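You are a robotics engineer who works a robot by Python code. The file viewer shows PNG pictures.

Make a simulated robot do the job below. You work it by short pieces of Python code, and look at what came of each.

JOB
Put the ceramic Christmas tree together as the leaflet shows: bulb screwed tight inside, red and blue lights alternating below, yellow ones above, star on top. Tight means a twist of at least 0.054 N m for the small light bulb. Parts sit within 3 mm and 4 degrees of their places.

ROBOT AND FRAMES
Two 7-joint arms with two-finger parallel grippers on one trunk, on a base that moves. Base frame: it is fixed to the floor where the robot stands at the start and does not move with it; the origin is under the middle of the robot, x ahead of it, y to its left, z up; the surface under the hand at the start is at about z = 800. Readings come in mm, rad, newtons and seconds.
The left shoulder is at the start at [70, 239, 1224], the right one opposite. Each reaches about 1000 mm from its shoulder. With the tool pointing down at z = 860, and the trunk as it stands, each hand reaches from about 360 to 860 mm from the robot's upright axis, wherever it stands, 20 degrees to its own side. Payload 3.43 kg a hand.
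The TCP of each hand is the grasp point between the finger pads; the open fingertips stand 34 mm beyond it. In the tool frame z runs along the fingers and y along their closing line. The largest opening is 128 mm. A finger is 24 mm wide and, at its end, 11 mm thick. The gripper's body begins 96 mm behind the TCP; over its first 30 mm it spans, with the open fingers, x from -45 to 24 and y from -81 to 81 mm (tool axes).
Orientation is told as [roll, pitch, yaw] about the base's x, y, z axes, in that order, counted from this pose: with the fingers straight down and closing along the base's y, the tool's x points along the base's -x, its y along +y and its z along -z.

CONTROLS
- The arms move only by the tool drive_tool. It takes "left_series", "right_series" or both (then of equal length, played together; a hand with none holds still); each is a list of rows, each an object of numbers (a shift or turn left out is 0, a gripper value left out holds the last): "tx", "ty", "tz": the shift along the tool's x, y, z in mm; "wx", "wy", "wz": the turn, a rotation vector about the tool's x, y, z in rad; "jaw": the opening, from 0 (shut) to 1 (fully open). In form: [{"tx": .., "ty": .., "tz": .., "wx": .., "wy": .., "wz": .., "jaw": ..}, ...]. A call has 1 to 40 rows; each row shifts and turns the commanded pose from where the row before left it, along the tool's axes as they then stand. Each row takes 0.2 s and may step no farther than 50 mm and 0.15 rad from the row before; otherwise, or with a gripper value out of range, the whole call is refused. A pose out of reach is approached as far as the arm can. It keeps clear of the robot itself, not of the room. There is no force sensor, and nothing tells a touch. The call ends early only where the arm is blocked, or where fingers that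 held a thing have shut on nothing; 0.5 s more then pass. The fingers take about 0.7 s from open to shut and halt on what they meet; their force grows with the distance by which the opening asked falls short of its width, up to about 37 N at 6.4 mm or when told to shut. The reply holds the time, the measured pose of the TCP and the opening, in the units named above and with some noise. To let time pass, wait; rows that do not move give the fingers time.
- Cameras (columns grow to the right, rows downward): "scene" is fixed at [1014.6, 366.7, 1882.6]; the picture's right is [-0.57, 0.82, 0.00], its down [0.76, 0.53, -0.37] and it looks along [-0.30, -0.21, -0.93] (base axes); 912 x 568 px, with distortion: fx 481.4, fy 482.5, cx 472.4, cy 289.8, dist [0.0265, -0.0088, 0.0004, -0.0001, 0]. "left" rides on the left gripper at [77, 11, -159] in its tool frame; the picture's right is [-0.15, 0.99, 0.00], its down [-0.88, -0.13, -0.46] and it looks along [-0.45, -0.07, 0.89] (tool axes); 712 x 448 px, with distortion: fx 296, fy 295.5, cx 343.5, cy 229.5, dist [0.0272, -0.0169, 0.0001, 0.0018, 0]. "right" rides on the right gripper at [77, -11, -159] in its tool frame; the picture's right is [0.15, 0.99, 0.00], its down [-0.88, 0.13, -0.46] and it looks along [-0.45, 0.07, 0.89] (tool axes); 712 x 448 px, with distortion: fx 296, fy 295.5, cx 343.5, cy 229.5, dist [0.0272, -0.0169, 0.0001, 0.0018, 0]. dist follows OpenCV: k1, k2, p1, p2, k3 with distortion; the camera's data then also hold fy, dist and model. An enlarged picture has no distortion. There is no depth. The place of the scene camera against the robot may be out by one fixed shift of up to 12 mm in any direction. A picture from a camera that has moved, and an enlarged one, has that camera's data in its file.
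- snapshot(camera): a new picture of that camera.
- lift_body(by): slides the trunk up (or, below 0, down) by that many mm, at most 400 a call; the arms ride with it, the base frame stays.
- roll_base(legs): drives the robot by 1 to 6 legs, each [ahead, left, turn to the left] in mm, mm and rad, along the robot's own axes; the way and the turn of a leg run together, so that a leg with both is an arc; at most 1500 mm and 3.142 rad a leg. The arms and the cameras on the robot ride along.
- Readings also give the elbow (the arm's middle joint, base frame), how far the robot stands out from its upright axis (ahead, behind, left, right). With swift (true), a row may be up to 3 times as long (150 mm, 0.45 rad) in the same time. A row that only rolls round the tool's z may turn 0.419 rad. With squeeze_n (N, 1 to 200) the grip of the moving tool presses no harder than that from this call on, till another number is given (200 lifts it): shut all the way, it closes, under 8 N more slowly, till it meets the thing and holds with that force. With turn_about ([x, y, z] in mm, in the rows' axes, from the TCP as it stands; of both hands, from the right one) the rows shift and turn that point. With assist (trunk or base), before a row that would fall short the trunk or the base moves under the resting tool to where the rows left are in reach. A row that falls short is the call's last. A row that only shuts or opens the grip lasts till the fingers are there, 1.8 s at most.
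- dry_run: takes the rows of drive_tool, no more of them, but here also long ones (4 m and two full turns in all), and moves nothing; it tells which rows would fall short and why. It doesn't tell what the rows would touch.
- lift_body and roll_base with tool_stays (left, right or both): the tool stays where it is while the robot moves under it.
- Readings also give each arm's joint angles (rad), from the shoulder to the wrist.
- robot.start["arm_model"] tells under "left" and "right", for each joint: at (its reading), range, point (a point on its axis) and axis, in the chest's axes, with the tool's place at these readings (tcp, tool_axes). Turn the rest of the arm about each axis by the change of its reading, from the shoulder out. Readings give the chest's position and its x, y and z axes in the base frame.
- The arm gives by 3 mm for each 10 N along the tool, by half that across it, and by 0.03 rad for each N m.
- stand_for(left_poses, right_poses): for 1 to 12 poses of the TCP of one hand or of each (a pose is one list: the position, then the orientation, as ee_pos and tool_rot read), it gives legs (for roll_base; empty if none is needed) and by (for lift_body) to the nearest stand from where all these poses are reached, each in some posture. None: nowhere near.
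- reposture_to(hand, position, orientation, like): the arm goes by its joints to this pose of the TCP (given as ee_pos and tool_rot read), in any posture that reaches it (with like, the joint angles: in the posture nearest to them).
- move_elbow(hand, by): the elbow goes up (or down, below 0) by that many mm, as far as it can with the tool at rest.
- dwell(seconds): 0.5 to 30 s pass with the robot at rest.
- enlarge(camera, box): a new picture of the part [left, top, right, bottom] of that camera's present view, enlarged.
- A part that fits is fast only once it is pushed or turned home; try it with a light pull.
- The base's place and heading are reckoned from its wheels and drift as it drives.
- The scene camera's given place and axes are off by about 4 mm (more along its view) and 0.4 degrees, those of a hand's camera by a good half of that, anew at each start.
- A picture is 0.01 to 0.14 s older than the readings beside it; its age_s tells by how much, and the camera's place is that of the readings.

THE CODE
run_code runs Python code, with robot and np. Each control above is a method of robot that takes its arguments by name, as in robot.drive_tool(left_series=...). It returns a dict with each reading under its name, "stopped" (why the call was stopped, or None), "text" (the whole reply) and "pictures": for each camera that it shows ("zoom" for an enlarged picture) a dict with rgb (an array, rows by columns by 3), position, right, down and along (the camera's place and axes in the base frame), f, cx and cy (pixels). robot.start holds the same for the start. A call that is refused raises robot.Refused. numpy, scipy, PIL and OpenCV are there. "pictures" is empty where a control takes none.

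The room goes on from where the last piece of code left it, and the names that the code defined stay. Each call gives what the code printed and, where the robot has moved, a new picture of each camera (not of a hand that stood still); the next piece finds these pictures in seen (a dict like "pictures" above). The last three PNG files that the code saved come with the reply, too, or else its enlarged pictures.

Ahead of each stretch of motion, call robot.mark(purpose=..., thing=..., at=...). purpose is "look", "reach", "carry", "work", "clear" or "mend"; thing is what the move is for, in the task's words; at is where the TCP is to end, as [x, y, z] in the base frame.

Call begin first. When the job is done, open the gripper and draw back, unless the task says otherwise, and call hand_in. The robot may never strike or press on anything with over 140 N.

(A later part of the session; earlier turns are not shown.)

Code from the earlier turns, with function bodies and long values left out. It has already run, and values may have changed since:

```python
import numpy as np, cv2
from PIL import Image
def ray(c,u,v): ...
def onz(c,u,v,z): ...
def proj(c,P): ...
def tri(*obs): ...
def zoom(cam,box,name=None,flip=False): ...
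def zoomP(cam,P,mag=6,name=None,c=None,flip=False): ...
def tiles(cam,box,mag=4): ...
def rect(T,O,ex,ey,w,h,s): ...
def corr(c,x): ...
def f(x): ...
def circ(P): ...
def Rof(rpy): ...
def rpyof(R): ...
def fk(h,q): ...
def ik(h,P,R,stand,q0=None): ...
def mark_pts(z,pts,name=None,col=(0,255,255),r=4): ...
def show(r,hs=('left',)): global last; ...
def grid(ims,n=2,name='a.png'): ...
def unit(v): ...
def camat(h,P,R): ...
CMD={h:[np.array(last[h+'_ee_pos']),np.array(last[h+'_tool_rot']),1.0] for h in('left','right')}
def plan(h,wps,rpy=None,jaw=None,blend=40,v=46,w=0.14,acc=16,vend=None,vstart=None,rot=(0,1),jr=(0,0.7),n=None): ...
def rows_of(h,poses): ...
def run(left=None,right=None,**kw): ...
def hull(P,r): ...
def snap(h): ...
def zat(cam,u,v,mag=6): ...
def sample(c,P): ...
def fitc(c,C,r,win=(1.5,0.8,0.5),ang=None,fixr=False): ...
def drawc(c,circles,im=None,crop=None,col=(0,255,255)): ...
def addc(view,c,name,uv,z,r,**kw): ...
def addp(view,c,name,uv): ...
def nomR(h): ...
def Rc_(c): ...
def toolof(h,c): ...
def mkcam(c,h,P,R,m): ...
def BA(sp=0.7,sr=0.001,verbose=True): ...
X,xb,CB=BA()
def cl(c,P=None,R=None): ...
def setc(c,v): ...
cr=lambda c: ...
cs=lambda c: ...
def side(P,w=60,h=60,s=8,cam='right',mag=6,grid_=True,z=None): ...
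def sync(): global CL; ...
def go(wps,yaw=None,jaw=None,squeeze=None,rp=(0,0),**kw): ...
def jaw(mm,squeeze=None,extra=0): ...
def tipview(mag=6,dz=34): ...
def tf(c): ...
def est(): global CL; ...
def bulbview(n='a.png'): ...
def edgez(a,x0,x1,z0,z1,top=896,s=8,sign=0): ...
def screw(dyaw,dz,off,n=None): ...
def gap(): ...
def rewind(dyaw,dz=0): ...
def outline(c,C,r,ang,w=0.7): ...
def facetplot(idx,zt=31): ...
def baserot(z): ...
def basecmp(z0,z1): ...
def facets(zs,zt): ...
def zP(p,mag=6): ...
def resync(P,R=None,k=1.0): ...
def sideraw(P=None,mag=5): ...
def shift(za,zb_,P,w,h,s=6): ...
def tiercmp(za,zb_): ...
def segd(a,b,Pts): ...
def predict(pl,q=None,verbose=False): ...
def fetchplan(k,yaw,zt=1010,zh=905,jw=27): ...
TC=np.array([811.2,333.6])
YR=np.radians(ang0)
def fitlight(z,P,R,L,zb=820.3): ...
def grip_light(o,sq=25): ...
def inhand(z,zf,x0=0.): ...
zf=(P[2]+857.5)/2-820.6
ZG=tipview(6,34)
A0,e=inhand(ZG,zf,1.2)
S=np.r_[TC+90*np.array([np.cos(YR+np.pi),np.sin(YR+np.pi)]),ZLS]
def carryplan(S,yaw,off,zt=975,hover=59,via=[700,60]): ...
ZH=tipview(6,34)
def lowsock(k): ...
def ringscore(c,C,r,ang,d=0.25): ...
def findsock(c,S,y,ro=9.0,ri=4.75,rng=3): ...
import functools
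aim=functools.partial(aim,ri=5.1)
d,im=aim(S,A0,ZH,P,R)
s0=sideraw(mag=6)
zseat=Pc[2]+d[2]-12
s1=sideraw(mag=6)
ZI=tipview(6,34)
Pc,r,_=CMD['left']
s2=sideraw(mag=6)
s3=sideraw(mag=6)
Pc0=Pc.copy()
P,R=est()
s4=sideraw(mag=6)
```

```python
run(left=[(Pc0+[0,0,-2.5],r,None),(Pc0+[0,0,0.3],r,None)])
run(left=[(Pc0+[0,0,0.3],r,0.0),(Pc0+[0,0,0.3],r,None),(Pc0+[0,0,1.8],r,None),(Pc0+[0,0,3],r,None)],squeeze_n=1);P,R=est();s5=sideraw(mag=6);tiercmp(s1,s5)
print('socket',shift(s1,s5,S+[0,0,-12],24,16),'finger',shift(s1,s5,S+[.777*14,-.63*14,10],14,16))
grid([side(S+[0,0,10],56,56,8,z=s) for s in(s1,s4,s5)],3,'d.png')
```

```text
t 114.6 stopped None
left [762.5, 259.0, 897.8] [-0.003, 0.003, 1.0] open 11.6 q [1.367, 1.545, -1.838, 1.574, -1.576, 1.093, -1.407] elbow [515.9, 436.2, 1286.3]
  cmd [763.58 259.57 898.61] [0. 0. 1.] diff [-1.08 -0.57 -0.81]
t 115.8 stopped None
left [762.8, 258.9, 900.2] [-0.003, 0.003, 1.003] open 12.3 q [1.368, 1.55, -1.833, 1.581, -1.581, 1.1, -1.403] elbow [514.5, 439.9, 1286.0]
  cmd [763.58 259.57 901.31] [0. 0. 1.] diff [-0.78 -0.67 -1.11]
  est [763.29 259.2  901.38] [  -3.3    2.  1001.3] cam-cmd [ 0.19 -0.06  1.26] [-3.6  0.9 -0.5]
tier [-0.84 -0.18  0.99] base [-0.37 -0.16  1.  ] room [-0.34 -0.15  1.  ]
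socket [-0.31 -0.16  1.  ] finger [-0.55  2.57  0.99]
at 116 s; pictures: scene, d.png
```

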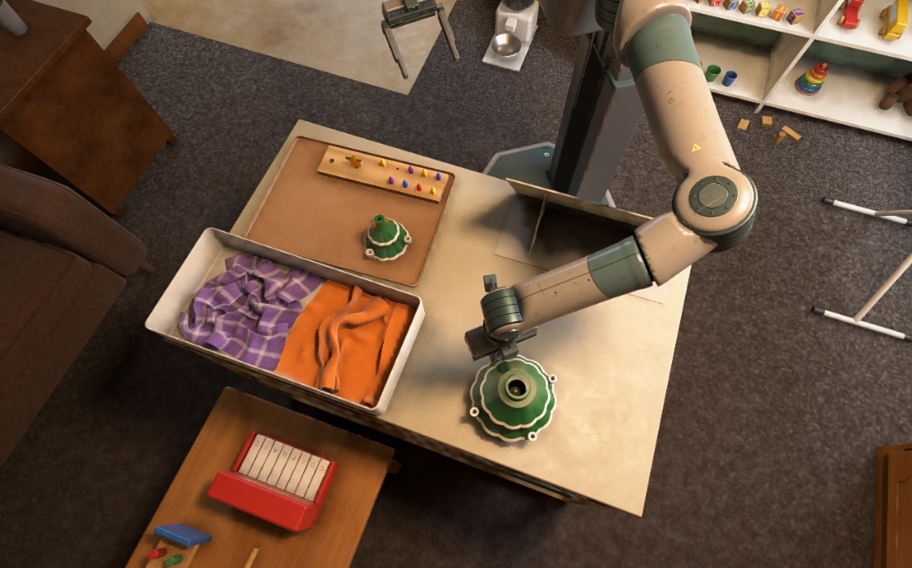

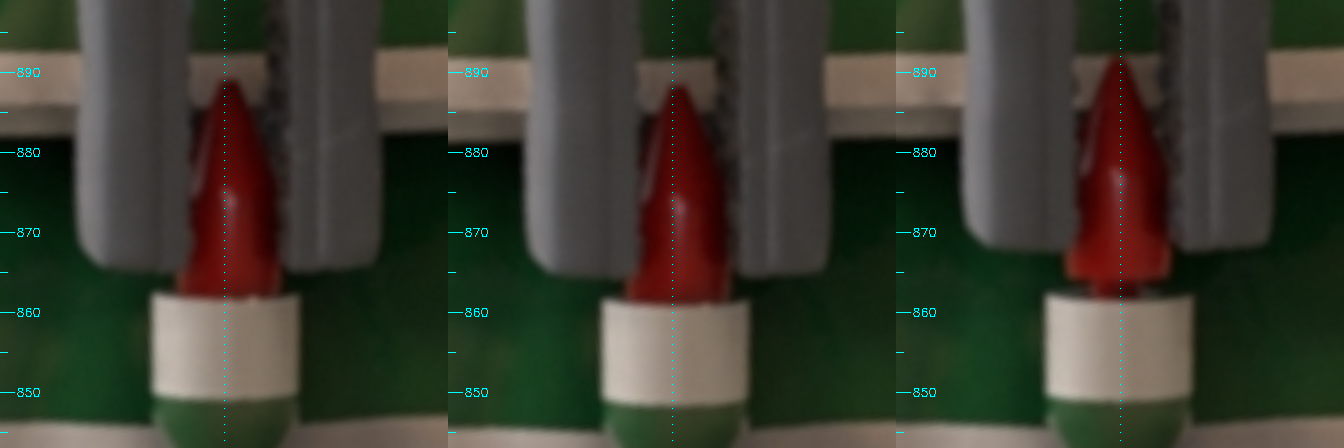

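```python
run(left=[(Pc0+[0,0,3],r,0.0)]+[(Pc0+[0,0,z],r,None) for z in(9,14,17,14,9,4,1,-1.5,-1.5)],squeeze_n=25)
s6=sideraw(mag=6);print('light',shift(s1,s6,S+[0,0,22],8,16),'socket',shift(s1,s6,S+[0,0,-12],24,16))
def release(thing,up=2.0,jw=24):
    Pc,r,_=CMD['left'];robot.mark(purpose='clear',thing=thing,at=list(Pc+[0,0,70]))
    run(left=[(Pc+[0,0,up],r,None),(Pc+[0,0,up],r,jw/128)]);P,R=est();resync(P);return P,R
def fetch(k,yaw,thing,zt=975,via=[700,60],zh=897,jw=26,pre=[]):
    Pc=CMD['left'][0];L=X[k]
    pl=plan('left',[[Pc[0],Pc[1],zt]]+pre+[[via[0],via[1],min(zt,1020)],[L[0],L[1],965],[L[0],L[1],zh]],[0,0,yaw],jaw=jw,blend=[min(30,zt-Pc[2]-40)]+[60]*len(pre)+[150,55],rot=(0.15,0.9),jr=(0.2,0.8),vstart=(10,14))
    q,m=predict(pl);t=robot.dry_run(left_series=rows_of('left',pl))['text'];print(len(pl),t);assert t.startswith('every') and m>105
    robot.mark(purpose='reach',thing=thing,at=[L[0],L[1],857]);run(left=pl);P,R=est();resync(P);return P,R
release('red light')
P,R=fetch('R2',YR,'red light');L=X['R2']
z=zP(L-[0,0,15]);A,B,im=fitlight(z,P,R,L);print(L)
def treeview(n='b.png',zc=900,h=200):
    a=side([TC[0],TC[1],zc],230,h,572/h,z=sideraw([*TC,zc],min(6,1150/h)));z=zat('scene',514,391);grid([a,z],2,n);return z
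grid([z,im],2);treeview()
```

```text
t 117.8 stopped None
left [763.2, 258.9, 899.6] [-0.003, 0.001, 1.003] open 11.5 q [1.351, 1.543, -1.824, 1.573, -1.58, 1.093, -1.403] elbow [516.2, 439.8, 1283.9]
  cmd [763.58 259.57 896.81] [0. 0. 1.] diff [-0.38 -0.67  2.79]
light [ 0.21 -0.47  0.99] socket [ 0.13 -0.42  1.  ]
t 118.7 stopped None
left [763.6, 258.2, 898.5] [-0.001, 0.003, 1.003] open 24.6 q [1.353, 1.541, -1.822, 1.571, -1.578, 1.096, -1.403] elbow [516.2, 439.8, 1283.9]
  cmd [763.58 259.57 898.81] [0. 0. 1.] diff [ 0.02 -1.37 -0.31]
  est [764.17 258.36 899.18] [  -1.3    1.2 1003. ] cam-cmd [ 1.17 -1.04  1.05] [-1.6 -0.5  2.8]
predicted end [ 1.31  0.79 -1.75  2.09 -1.91  1.35 -0.08] elbow [ 628.  148. 1217.] least axis distance to leaflet 165
17 every row is in reach
t 123.2 stopped None
left [498.5, -153.4, 897.6] [-0.001, 0.001, 1.003] open 24.6 q [1.339, 0.784, -1.789, 2.11, -1.922, 1.333, -0.049] elbow [629.4, 149.0, 1220.9]
  cmd [ 500.57 -154.15  897.  ] [0. 0. 1.] diff [-2.07  0.75  0.6 ]
  est [ 499.16 -153.42  898.42] [  -2.     1.1 1002.5] cam-cmd [-0.74  0.7   2.25] [-2.9  1.1  1.8]
  light foot [ 500.15 -154.01  820.6 ] 0.036 shoulder [ 500.07 -154.02  832.3 ] 0.06
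[ 500.57 -154.15  847.36]
at 123 s; pictures: scene, left, a.png, b.png
```

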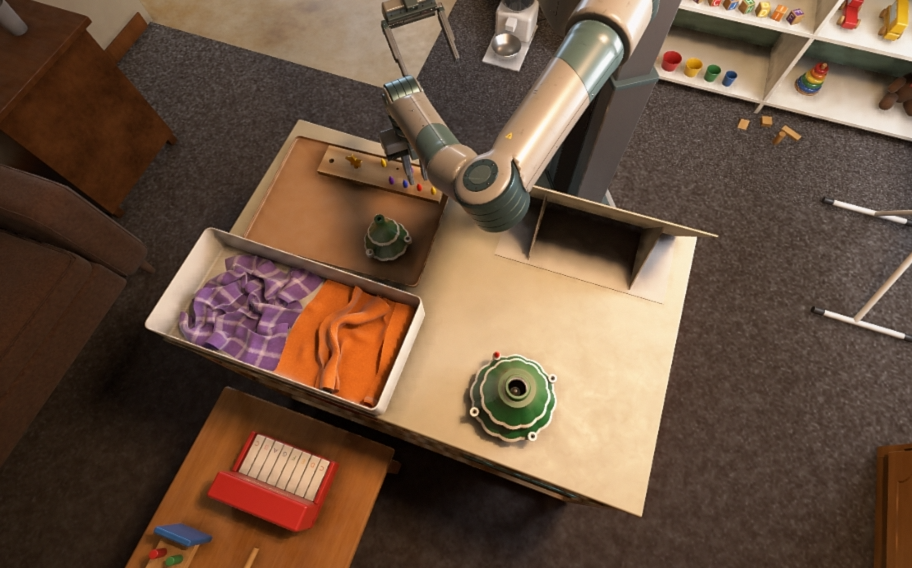

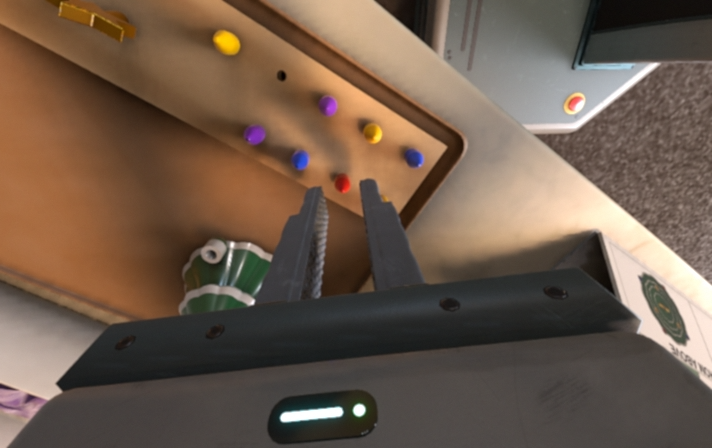

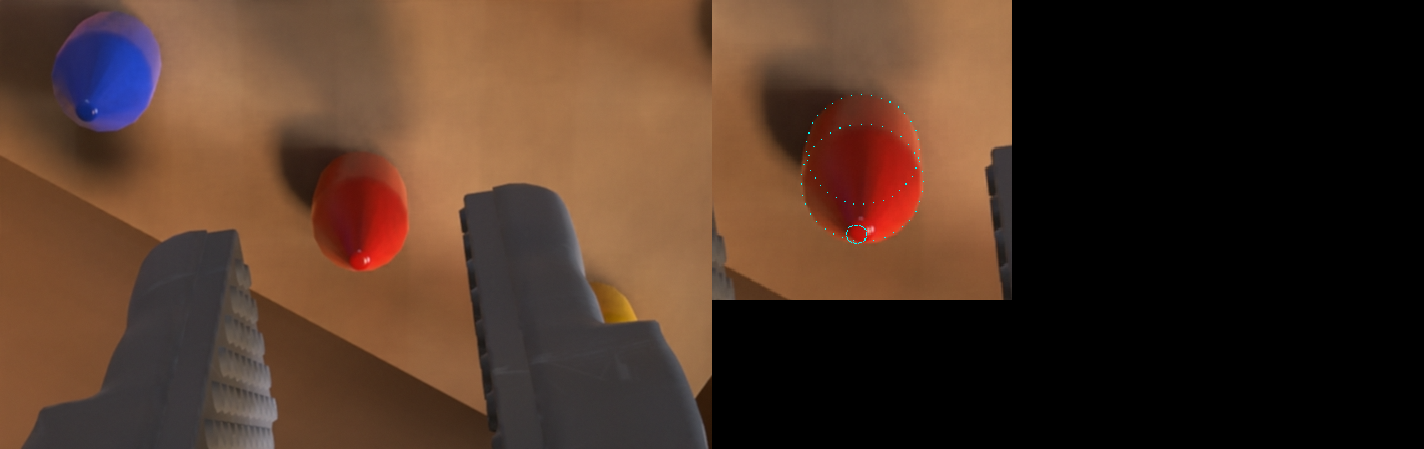

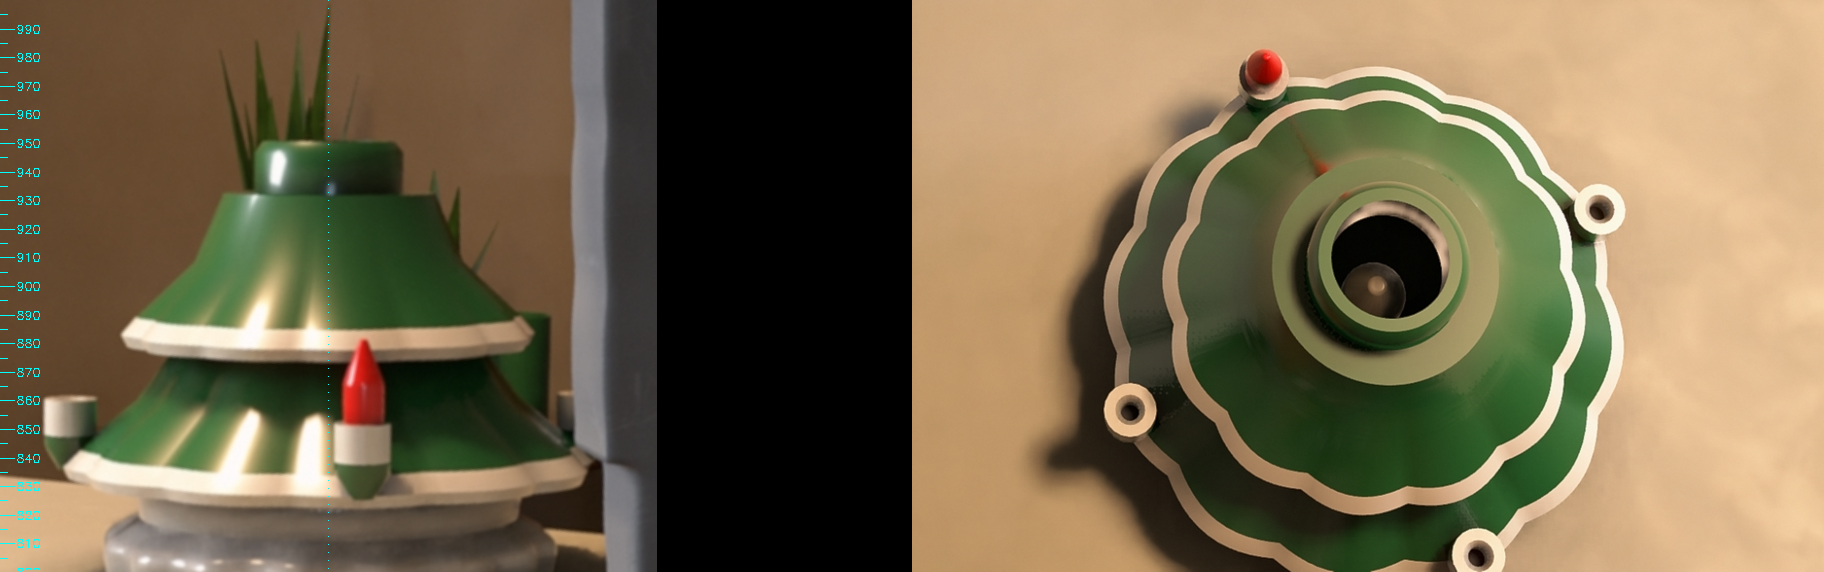

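```python
def pick(A,B,yaw,xo):
    global zf,ZG,A0
    T=(A+B)/2;T[2]=857.8;g=T-Rof([0,0,yaw])@np.array([xo,0,0])
    pl=plan('left',[[g[0],g[1],884],g],[0,0,yaw],v=18,acc=9,blend=8)
    run(left=pl+[(g,pl[-1][1],0.0)],squeeze_n=20);P,R=est();zf=(2*P[2]+g[2])/3-820.6
    ZG=tipview(6,34);A0,e=inhand(ZG,zf,xo);print('in hand',A0,e);resync(P)
    assert 11<last['left_opening']<14
    return P,R
def carry(S,yaw,thing,**kw):
    global ZH,P,R,d,A1
    pl=carryplan(S,yaw,A0,**kw);q,m=predict(pl);t=robot.dry_run(left_series=rows_of('left',pl))['text'];print(len(pl),t);assert t.startswith('every') and m>105
    robot.mark(purpose='carry',thing=thing,at=list(S+[0,0,38]))
    run(left=pl);P,R=est();ZH=tipview(6,34)
    A1,_,e=fitc(tf(ZH),A0,6.3,win=(0.8,0.5),ang=np.arange(-60,61,3),fixr=True);print('in hand',A1,e)
    d,im=aim(S,A0,ZH,P,R);return im
P,R=pick(A,B,YR,2.0);sG=side(L-[0,0,12],56,56,8)
S=lowsock(0);im=carry(S,YR,'red light',zt=1025,hover=62)
grid([drawc(tf(ZG),[(A0,6.3)]),sG,im,zat('scene',525,420)],2)
```

```text
t 125.8 stopped None
left [501.8, -151.4, 857.4] [0.002, 0.001, 1.003] open 11.6 q [1.269, 0.773, -1.808, 2.053, -1.99, 1.285, -0.07] elbow [626.2, 145.7, 1198.3]
  cmd [ 501.19 -152.33  857.8 ] [0. 0. 1.] diff [ 0.61  0.93 -0.4 ]
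  est [ 501.28 -151.53  858.18] [   1.4    1.3 1002.8] cam-cmd [-0.44  0.67  1.17] [0.8 1.6 2.5]
in hand [ 1.7  -0.17 37.46] 0.02130893511207693
predicted end [ 1.32  1.44 -1.81  0.87 -1.27  1.19 -2.07] elbow [ 543.  404. 1275.] least axis distance to leaflet 151
23 every row is in reach
t 131.6 stopped None
left [861.9, 409.0, 921.5] [0.002, 0.003, 1.003] open 11.5 q [1.337, 1.445, -1.829, 0.883, -1.264, 1.176, -2.056] elbow [541.8, 406.7, 1278.6]
  cmd [860.59 410.86 923.  ] [0. 0. 1.] diff [ 1.31 -1.86 -1.5 ]
  est [861.87 409.53 921.17] [   0.9    2.6 1002.7] cam-cmd [ 1.26 -0.79 -2.17] [-0.1  2.2  2.2]
in hand [ 1.67 -0.13 37.46] 0.015451961314695062
  socket [859.47 409.93 861.  ] 0.027 mouth [859.45 409.87 861.  ] 0.012 tip [860.99 407.93 871.72] move [ -1.53   1.97 -10.72] tool [-0.84  2.35  0.  ]
at 132 s; pictures: scene, left, a.png
```

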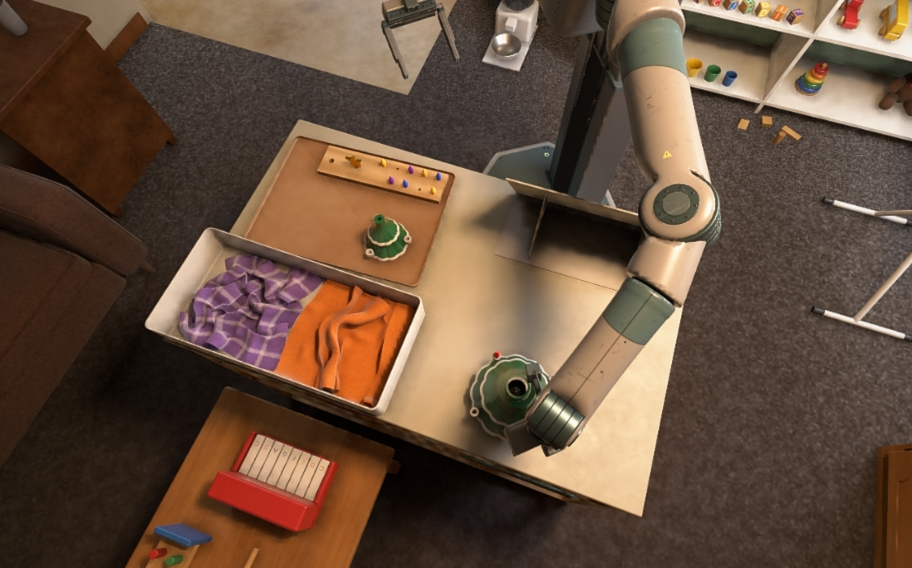

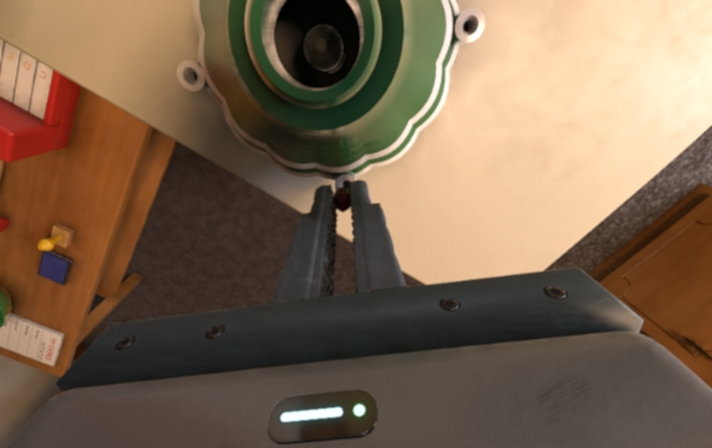

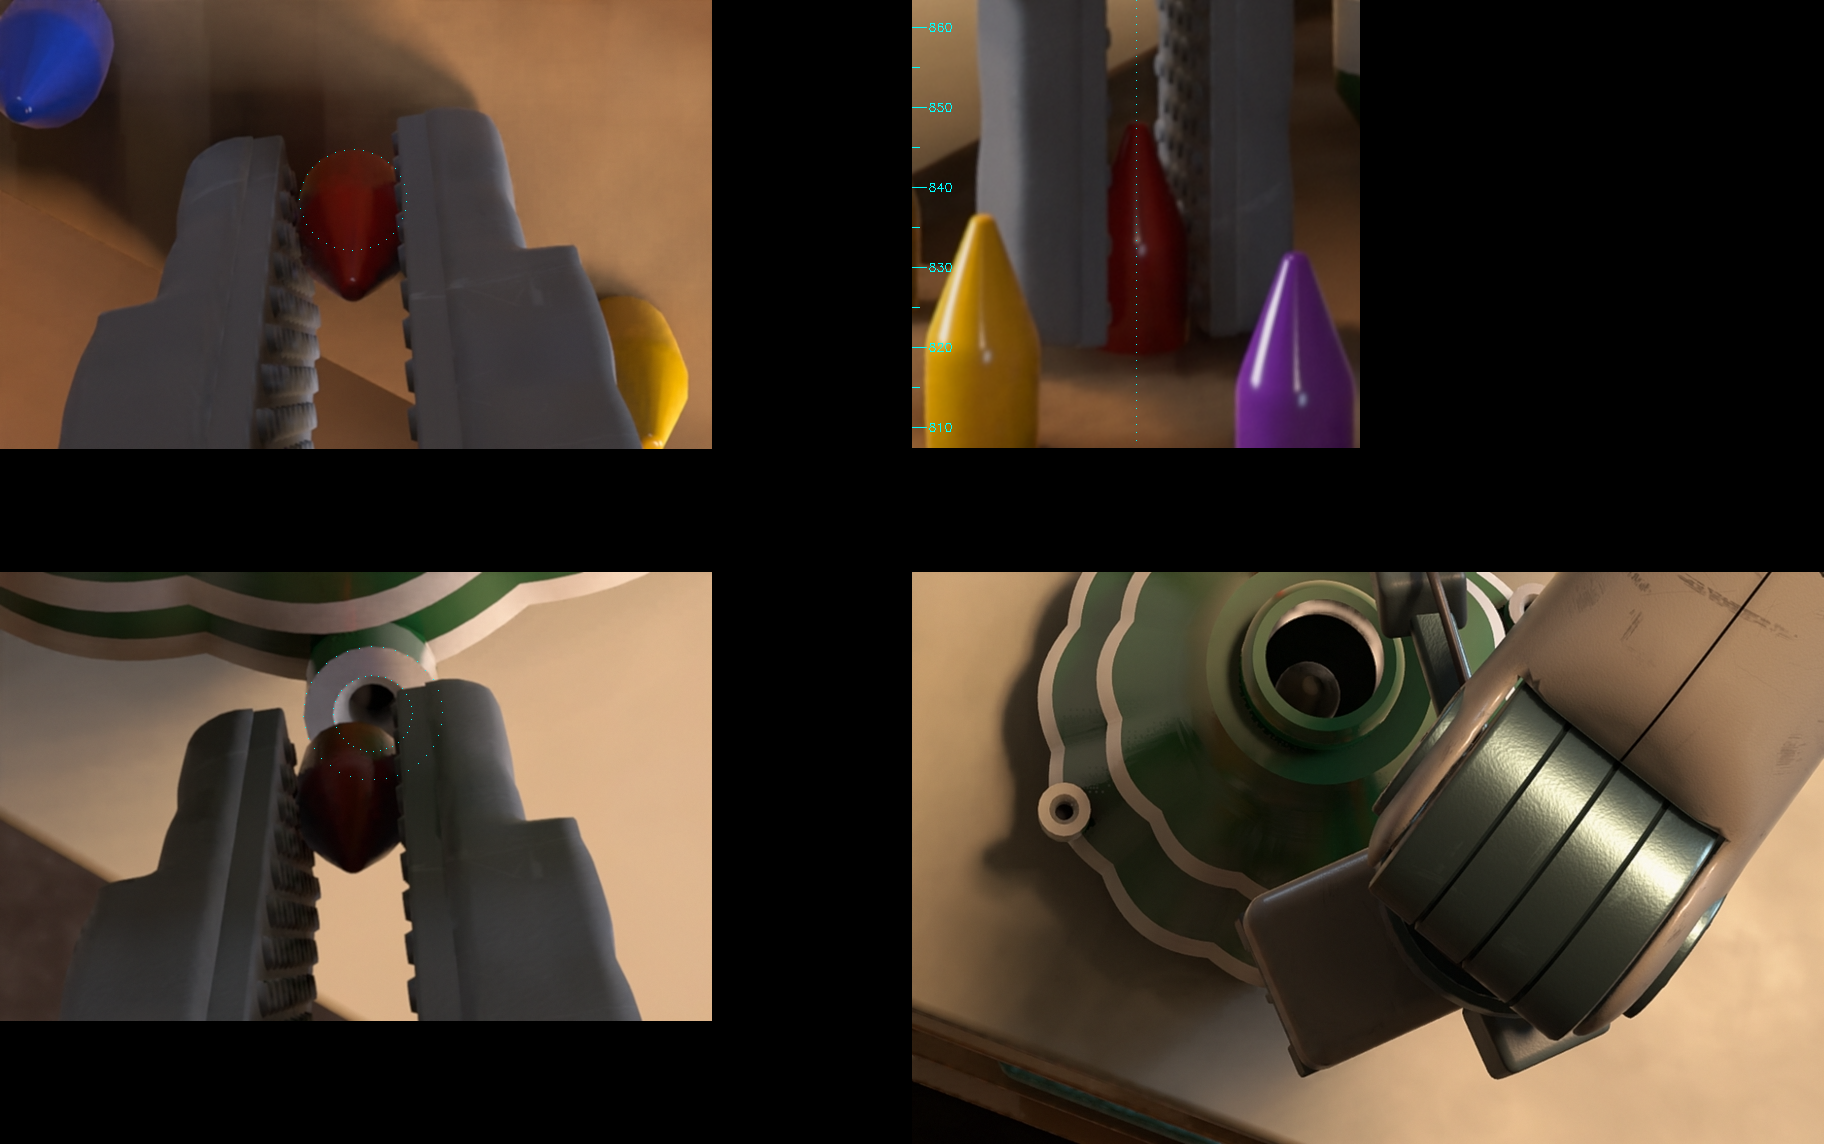

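```python
def insert(S,yaw,thing,over=2.0,peg=12,**kw):
    global P,R,d,ZI
    resync(P);ims=[]
    if np.hypot(d[0],d[1])>1.5:
        Pc=CMD['left'][0].copy();go([Pc+[d[0],d[1],d[2]+3.5]],yaw=yaw,v=5,acc=4);P,R=est();resync(P)
        d,im=aim(S,A0,tipview(6,34),P,R,peg=peg,**kw);ims.append(im);assert np.hypot(d[0],d[1])<1.6
    Pc=CMD['left'][0].copy();zs=Pc[2]+d[2]-peg
    pl=plan('left',[Pc+[d[0],d[1],min(d[2]+2,-1)],np.r_[Pc[:2]+d[:2],zs-over]],[0,0,yaw],v=5,acc=2.5,blend=1)
    run(left=pl);P,R=est();print('seat z expected',zs,'now',P[2])
    ZI=tipview(6,34);return ims
def seatcheck(z,A0,ro=9.0):
    # socket rim against the held light's foot: 0 mm when the shoulder is down
    C,_,e=fitc(tf(z),A0+[0,0,0.3],ro,win=(1.0,0.5),ang=np.arange(-35,36,2),fixr=True);print('rim - foot in tool',C-A0,e);return drawc(tf(z),[(A0,6.3),(C,ro)])
ims=insert(S,YR,'red light');grid(ims+[seatcheck(ZI,A0)],2)
```

```text
rows 3
t 132.4 stopped None
left [860.8, 411.2, 915.4] [0.002, 0.003, 1.003] open 11.5 q [1.318, 1.443, -1.833, 0.88, -1.248, 1.159, -2.065] elbow [545.6, 408.1, 1274.1]
  cmd [860.34 411.51 913.95] [0. 0. 1.] diff [ 0.46 -0.31  1.45]
  est [860.51 410.96 915.37] [  -0.     2.1 1002.5] cam-cmd [-0.12 -0.79  1.38] [-2.1  1.2  1.8]
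  socket [860.22 409.27 861.  ] 0.02 mouth [860.18 409.21 861.  ] 0.014 tip [859.68 409.35 865.91] move [ 0.52 -0.11 -4.91] tool [-0.19 -0.49 -0.  ]
t 133.8 stopped None
left [860.0, 411.0, 897.1] [-0.005, 0.001, 1.003] open 11.5 q [1.267, 1.422, -1.838, 0.852, -1.203, 1.115, -2.084] elbow [542.5, 399.6, 1266.6]
  cmd [861.03 410.85 896.45] [0. 0. 1.] diff [-1.03  0.15  0.65]
  est [860.16 411.26 897.63] [  -4.7    1.1 1003.5] cam-cmd [-0.71  0.67  1.71] [-4.4  1.2  3.8]
seat z expected 898.4526302401571 now 897.6305097193997
rim - foot in tool [-0.52 -0.3   0.3 ] 0.01701253049580308
at 134 s; pictures: scene, left, a.png
```

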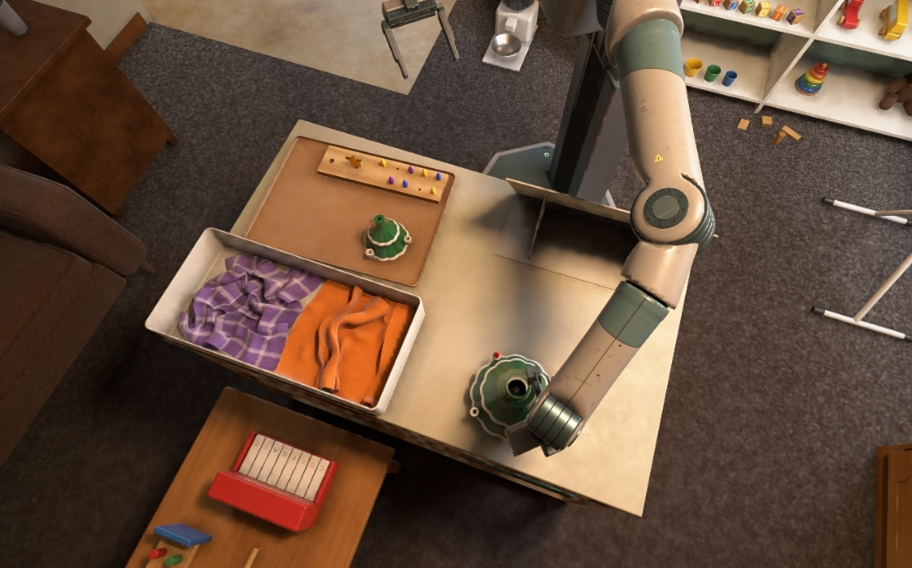

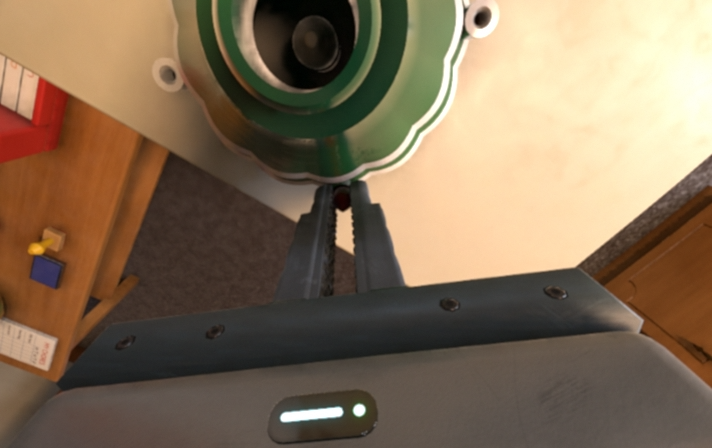

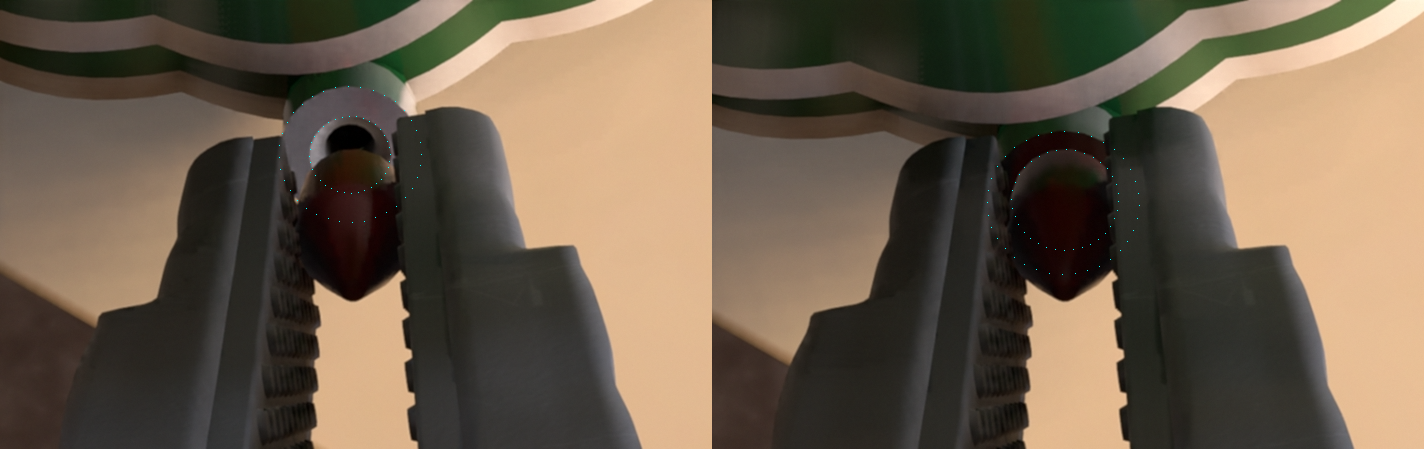

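```python
YB=YR+np.pi/2
release('red light',up=1.5)
P,R=fetch('B2',YB,'blue light',zt=1015);L=X['B2']
z=zP(L-[0,0,15]);A,B,im=fitlight(z,P,R,L);print(L)
grid([z,im],2)
def treeview(n='b.png',zc=900,h=200):
    a=side([TC[0],TC[1],zc],230,h,572/h,z=sideraw([*TC,zc],min(6,1150/h)));z=zat('scene',514,397,5.5);grid([a,z],2,n);return z
zt_=treeview()
```

```text
t 134.6 stopped None
left [858.6, 411.7, 896.1] [-0.003, 0.003, 1.003] open 24.5 q [1.265, 1.421, -1.838, 0.85, -1.201, 1.117, -2.086] elbow [547.4, 397.6, 1264.9]
  cmd [861.03 410.85 897.95] [0. 0. 1.] diff [-2.43  0.85 -1.85]
  est [859.38 411.66 896.78] [  -2.6    2.  1002.4] cam-cmd [-0.86  0.77 -0.5 ] [-2.3  1.   1.7]
predicted end [ 1.31  0.72 -1.73  1.99 -1.88  1.36  1.45] elbow [ 627.  118. 1213.] least axis distance to leaflet 172
22 every row is in reach
t 140.1 stopped None
left [511.4, -190.1, 899.3] [0.001, 0.007, 2.565] open 24.5 q [1.339, 0.717, -1.759, 2.009, -1.89, 1.342, 1.473] elbow [629.4, 119.9, 1220.4]
  cmd [ 512.59 -190.22  897.  ] [0.   0.   2.57] diff [-1.19  0.12  2.3 ]
  est [ 511.09 -188.81  899.9 ] [   0.6    5.4 2565.5] cam-cmd [-1.81  2.71  3.51] [ 0.1  3.8 -4.9]
  light foot [ 511.8  -189.33  820.6 ] 0.056 shoulder [ 511.91 -189.25  832.3 ] 0.06
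[ 512.59 -190.22  847.47]
at 140 s; pictures: scene, left, a.png, b.png
```

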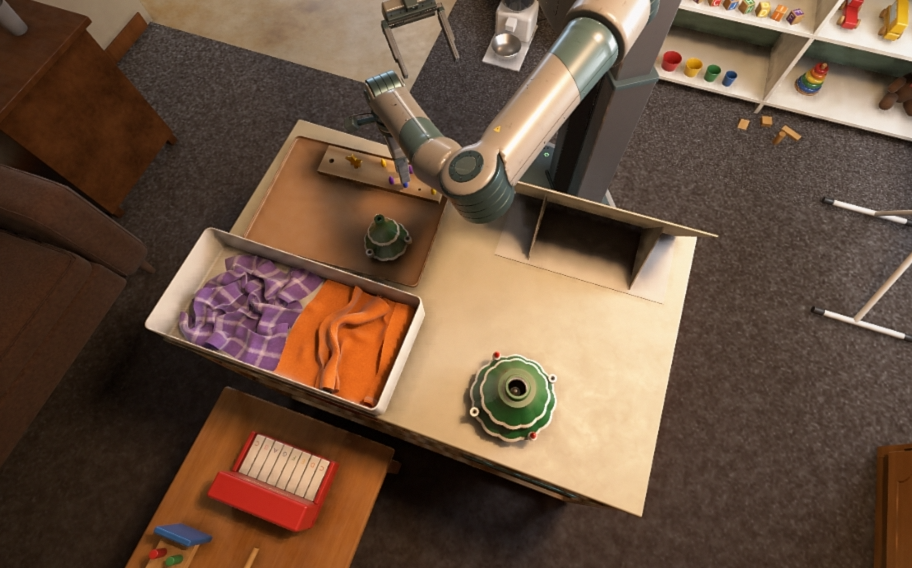

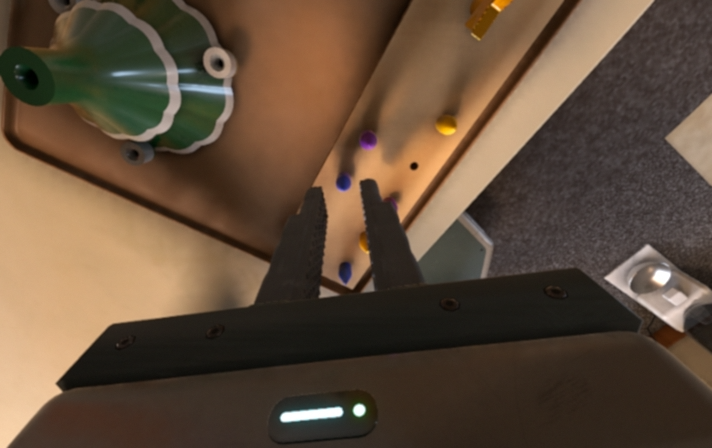

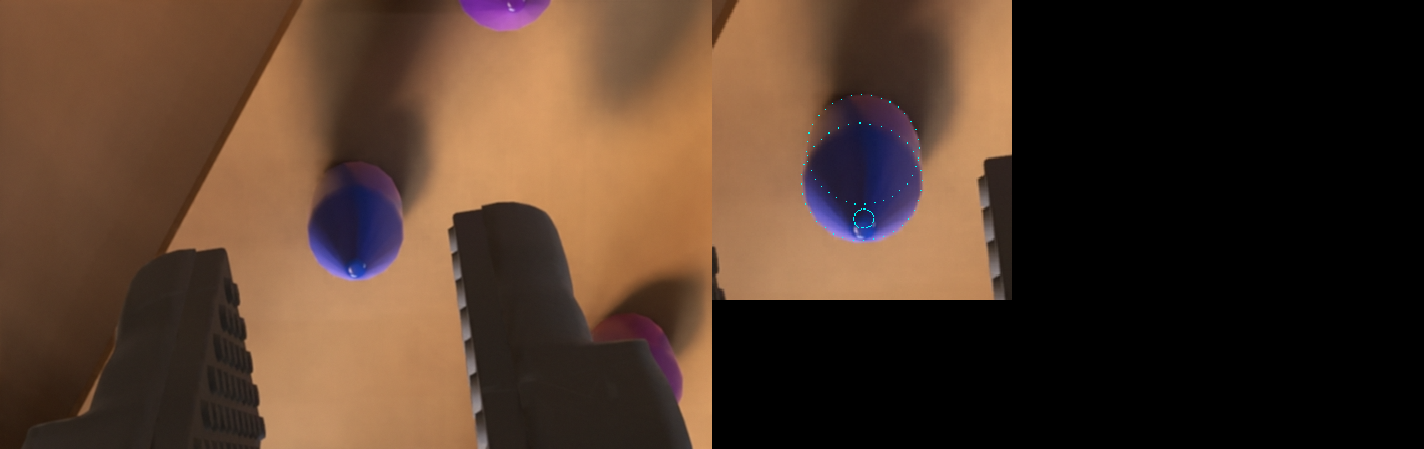

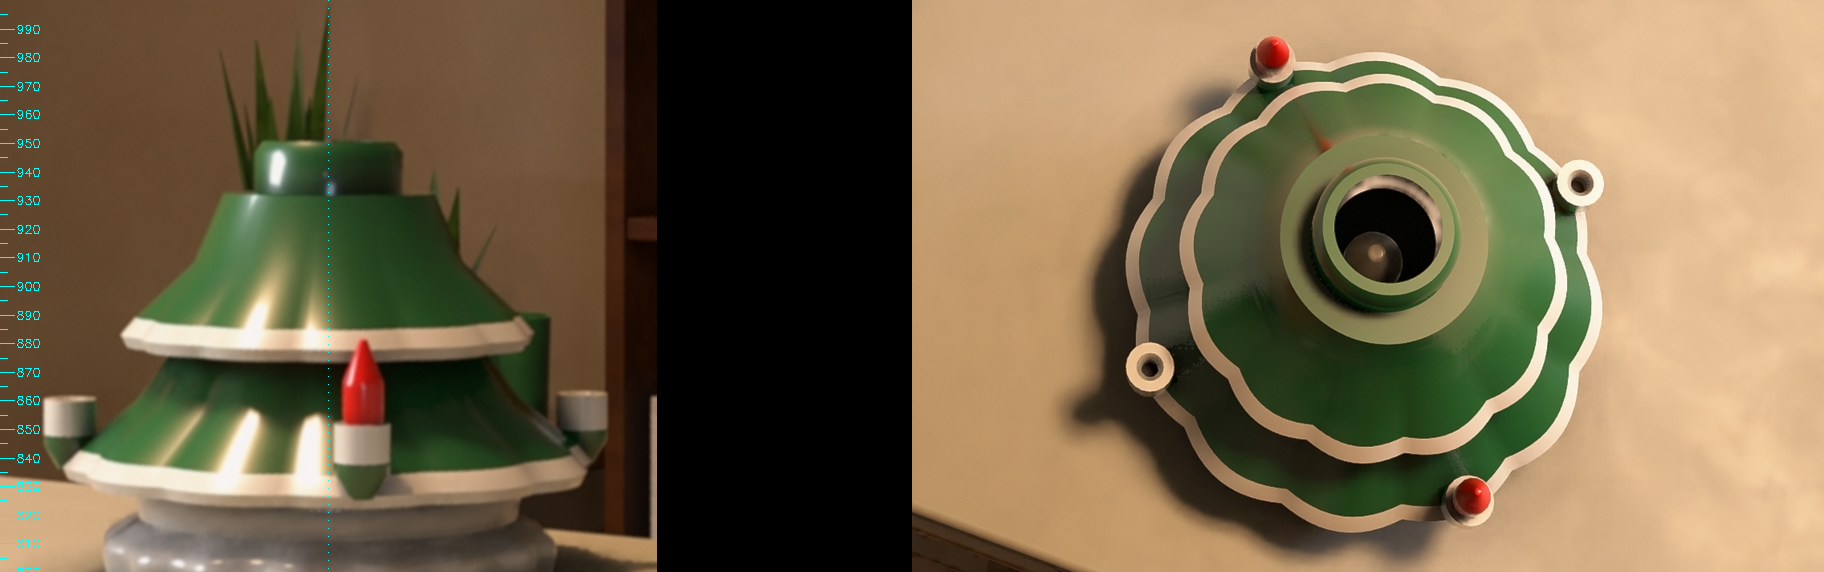

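```python
P,R=pick(A,B,YB,-2.0);sG=side(L-[0,0,12],56,56,8)
S=lowsock(3);im=carry(S,YB,'blue light',zt=980,hover=61)
grid([drawc(tf(ZG),[(A0,6.3)]),sG,im,side(S+[0,0,15],70,70,6.4)],2)
```

```text
t 142.8 stopped None
left [513.9, -190.7, 855.8] [0.001, 0.001, 2.57] open 11.6 q [1.278, 0.696, -1.785, 1.941, -1.944, 1.286, 1.456] elbow [621.6, 112.2, 1194.9]
  cmd [ 513.54 -190.37  857.8 ] [0.   0.   2.57] diff [ 0.36 -0.33 -2.  ]
  est [ 515.05 -190.58  856.85] [  -0.     0.6 2570. ] cam-cmd [ 2.66 -0.1   0.1 ] [-1.1  0.2 -1. ]
in hand [-2.4  -0.05 36.57] 0.02314372756466224
predicted end [ 1.33  1.3  -1.72  0.94 -1.39  1.23 -0.25] elbow [ 576.  354. 1265.] least axis distance to leaflet 164
20 every row is in reach
t 148.1 stopped None
left [890.2, 282.1, 920.4] [0.001, -0.001, 2.57] open 11.6 q [1.339, 1.309, -1.733, 0.969, -1.395, 1.218, -0.237] elbow [572.7, 358.3, 1267.7]
  cmd [888.93 283.65 922.  ] [0.   0.   2.57] diff [ 1.27 -1.55 -1.6 ]
  est [889.99 281.86 921.01] [   1.3   -1.4 2569.2] cam-cmd [ 0.85 -2.03 -0.38] [ 1.7 -1.8 -2.5]
in hand [-2.37  0.05 36.57] 0.03653198694695749
  socket [888.01 285.5  861.  ] 0.026 mouth [888.05 285.45 861.  ] 0.014 tip [887.91 283.18 872.45] move [  0.12   2.3  -11.45] tool [-1.15 -1.99 -0.  ]
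at 148 s; pictures: scene, left, a.png
```

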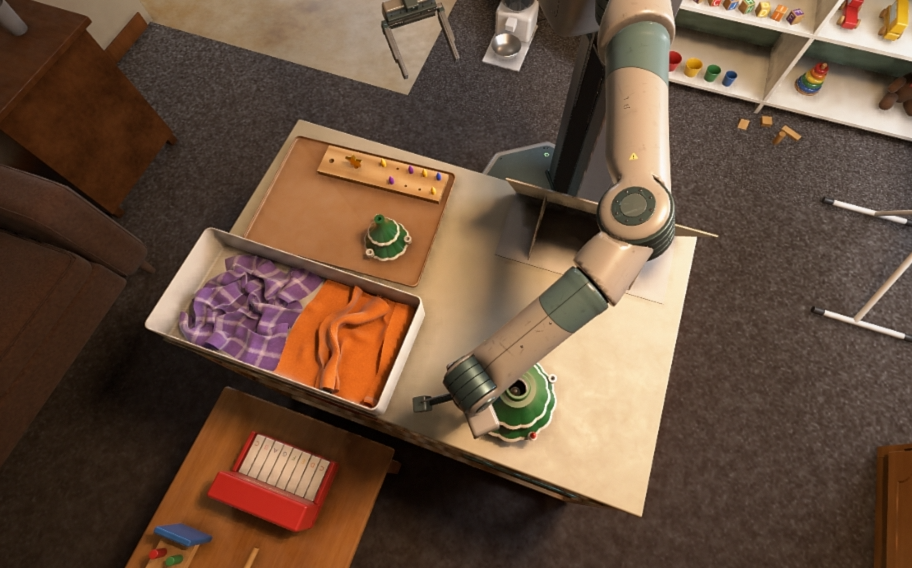

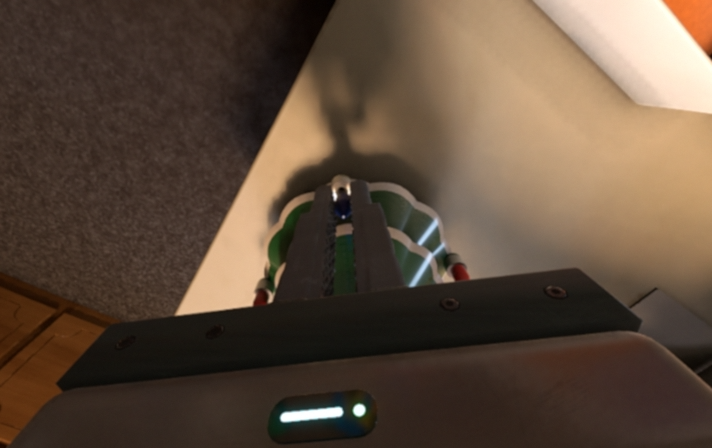

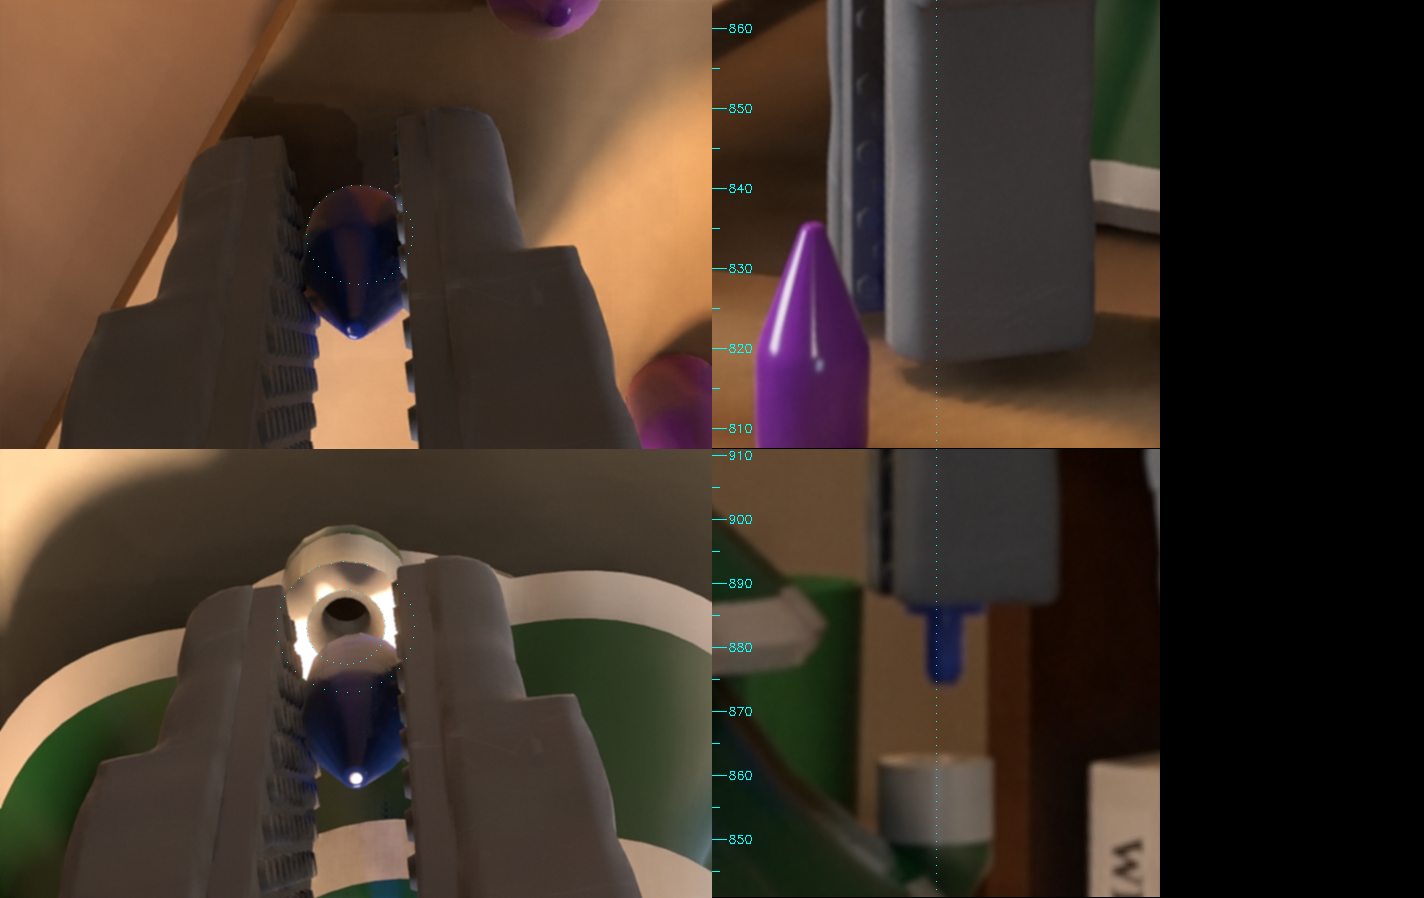

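```python
ims=insert(S,YB,'blue light');grid(ims+[seatcheck(ZI,A0),side(S+[0,0,10],56,56,8)],3)
```

```text
rows 3
t 149.0 stopped None
left [889.0, 284.8, 912.4] [0.001, -0.001, 2.57] open 11.6 q [1.319, 1.304, -1.733, 0.955, -1.382, 1.203, -0.248] elbow [576.0, 356.8, 1262.6]
  cmd [890.11 284.16 913.06] [0.   0.   2.57] diff [-1.11  0.64 -0.66]
  est [889.85 284.21 912.67] [   1.3   -1.5 2568.7] cam-cmd [ 0.6  -0.53 -0.12] [ 1.6 -2.1 -3.6]
  socket [888.04 285.51 861.  ] 0.017 mouth [888.11 285.48 861.  ] 0.042 tip [887.77 285.54 864.11] move [ 0.31 -0.04 -3.11] tool [ 0.28 -0.13 -0.  ]
t 150.5 stopped None
left [889.0, 284.4, 895.9] [-0.001, 0.001, 2.57] open 11.6 q [1.283, 1.283, -1.731, 0.922, -1.36, 1.173, -0.267] elbow [583.4, 350.1, 1253.3]
  cmd [890.16 284.17 895.56] [0.   0.   2.57] diff [-1.16  0.23  0.34]
  est [888.99 284.88 896.74] [  -1.     0.  2569.7] cam-cmd [-1.18  1.19  2.02] [-1.  -1.  -1.7]
seat z expected 897.5629497008451 now 896.7430945233391
rim - foot in tool [-0.4   0.27  0.3 ] 0.028907001049417513
at 151 s; pictures: scene, left
```

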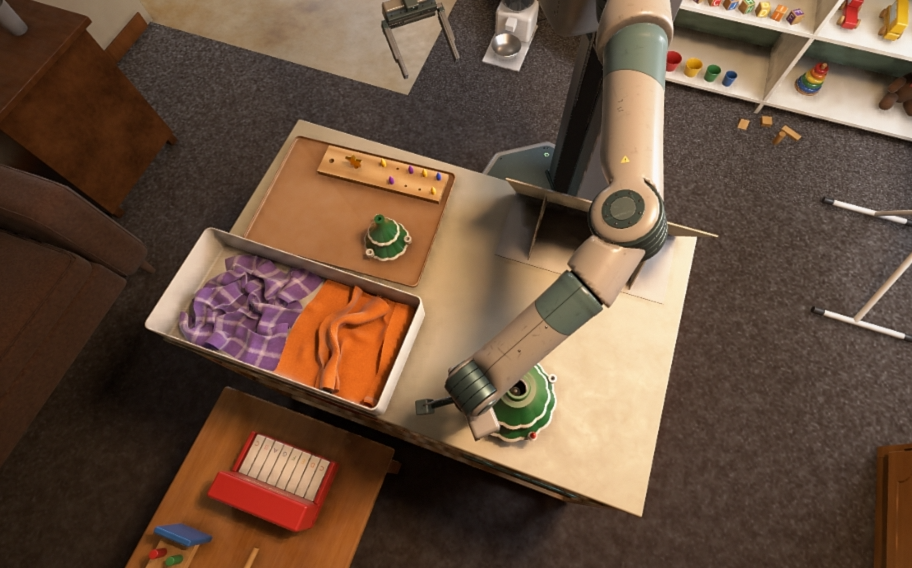

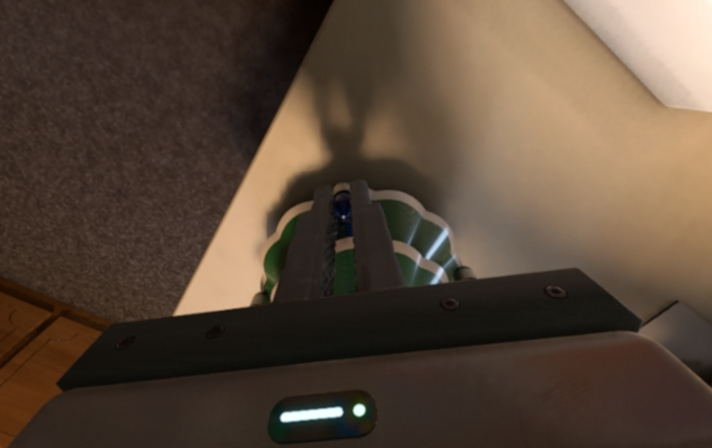

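```python
grid([seatcheck(ZI,A0),side(S+[0,0,10],56,56,8)],2,'c.png')
release('blue light',up=1.5);CMD['left'][1][2]-=0.003
P,R=fetch('B1',YB,'blue light',zt=975,via=[700,40]);L=X['B1']
z=zP(L-[0,0,15]);A,B,im=fitlight(z,P,R,L);print(L)
grid([z,im],2);zt_=treeview()
```

```text
rim - foot in tool [-0.4   0.27  0.3 ] 0.028907001049417513
t 151.5 stopped None
left [890.3, 284.3, 896.2] [0.001, -0.001, 2.57] open 24.6 q [1.281, 1.281, -1.731, 0.918, -1.36, 1.173, -0.267] elbow [577.8, 348.5, 1255.3]
  cmd [890.16 284.17 897.06] [0.   0.   2.57] diff [ 0.14  0.13 -0.86]
  est [890.14 283.4  896.99] [   2.1   -1.9 2569.5] cam-cmd [-0.17 -1.68  0.73] [ 3.1 -2.9 -2. ]
predicted end [ 1.28  0.77 -1.77  2.25 -1.99  1.4   1.67] elbow [ 625.  145. 1204.] least axis distance to leaflet 142
19 every row is in reach
t 156.5 stopped None
left [446.3, -132.0, 896.8] [0.001, 0.002, 2.569] open 24.6 q [1.295, 0.773, -1.803, 2.258, -2.005, 1.379, 1.684] elbow [625.6, 144.9, 1208.5]
  cmd [ 445.37 -132.44  897.  ] [0.   0.   2.57] diff [ 0.93  0.44 -0.2 ]
  est [ 445.62 -132.12  897.27] [   1.     1.4 2569.1] cam-cmd [-0.42  0.2   0.73] [ 0.9  0.7 -1.8]
  light foot [ 445.72 -132.71  820.6 ] 0.038 shoulder [ 445.75 -132.61  832.3 ] 0.059
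[ 445.37 -132.44  847.5 ]
at 157 s; pictures: scene, left, c.png, a.png, b.png
```

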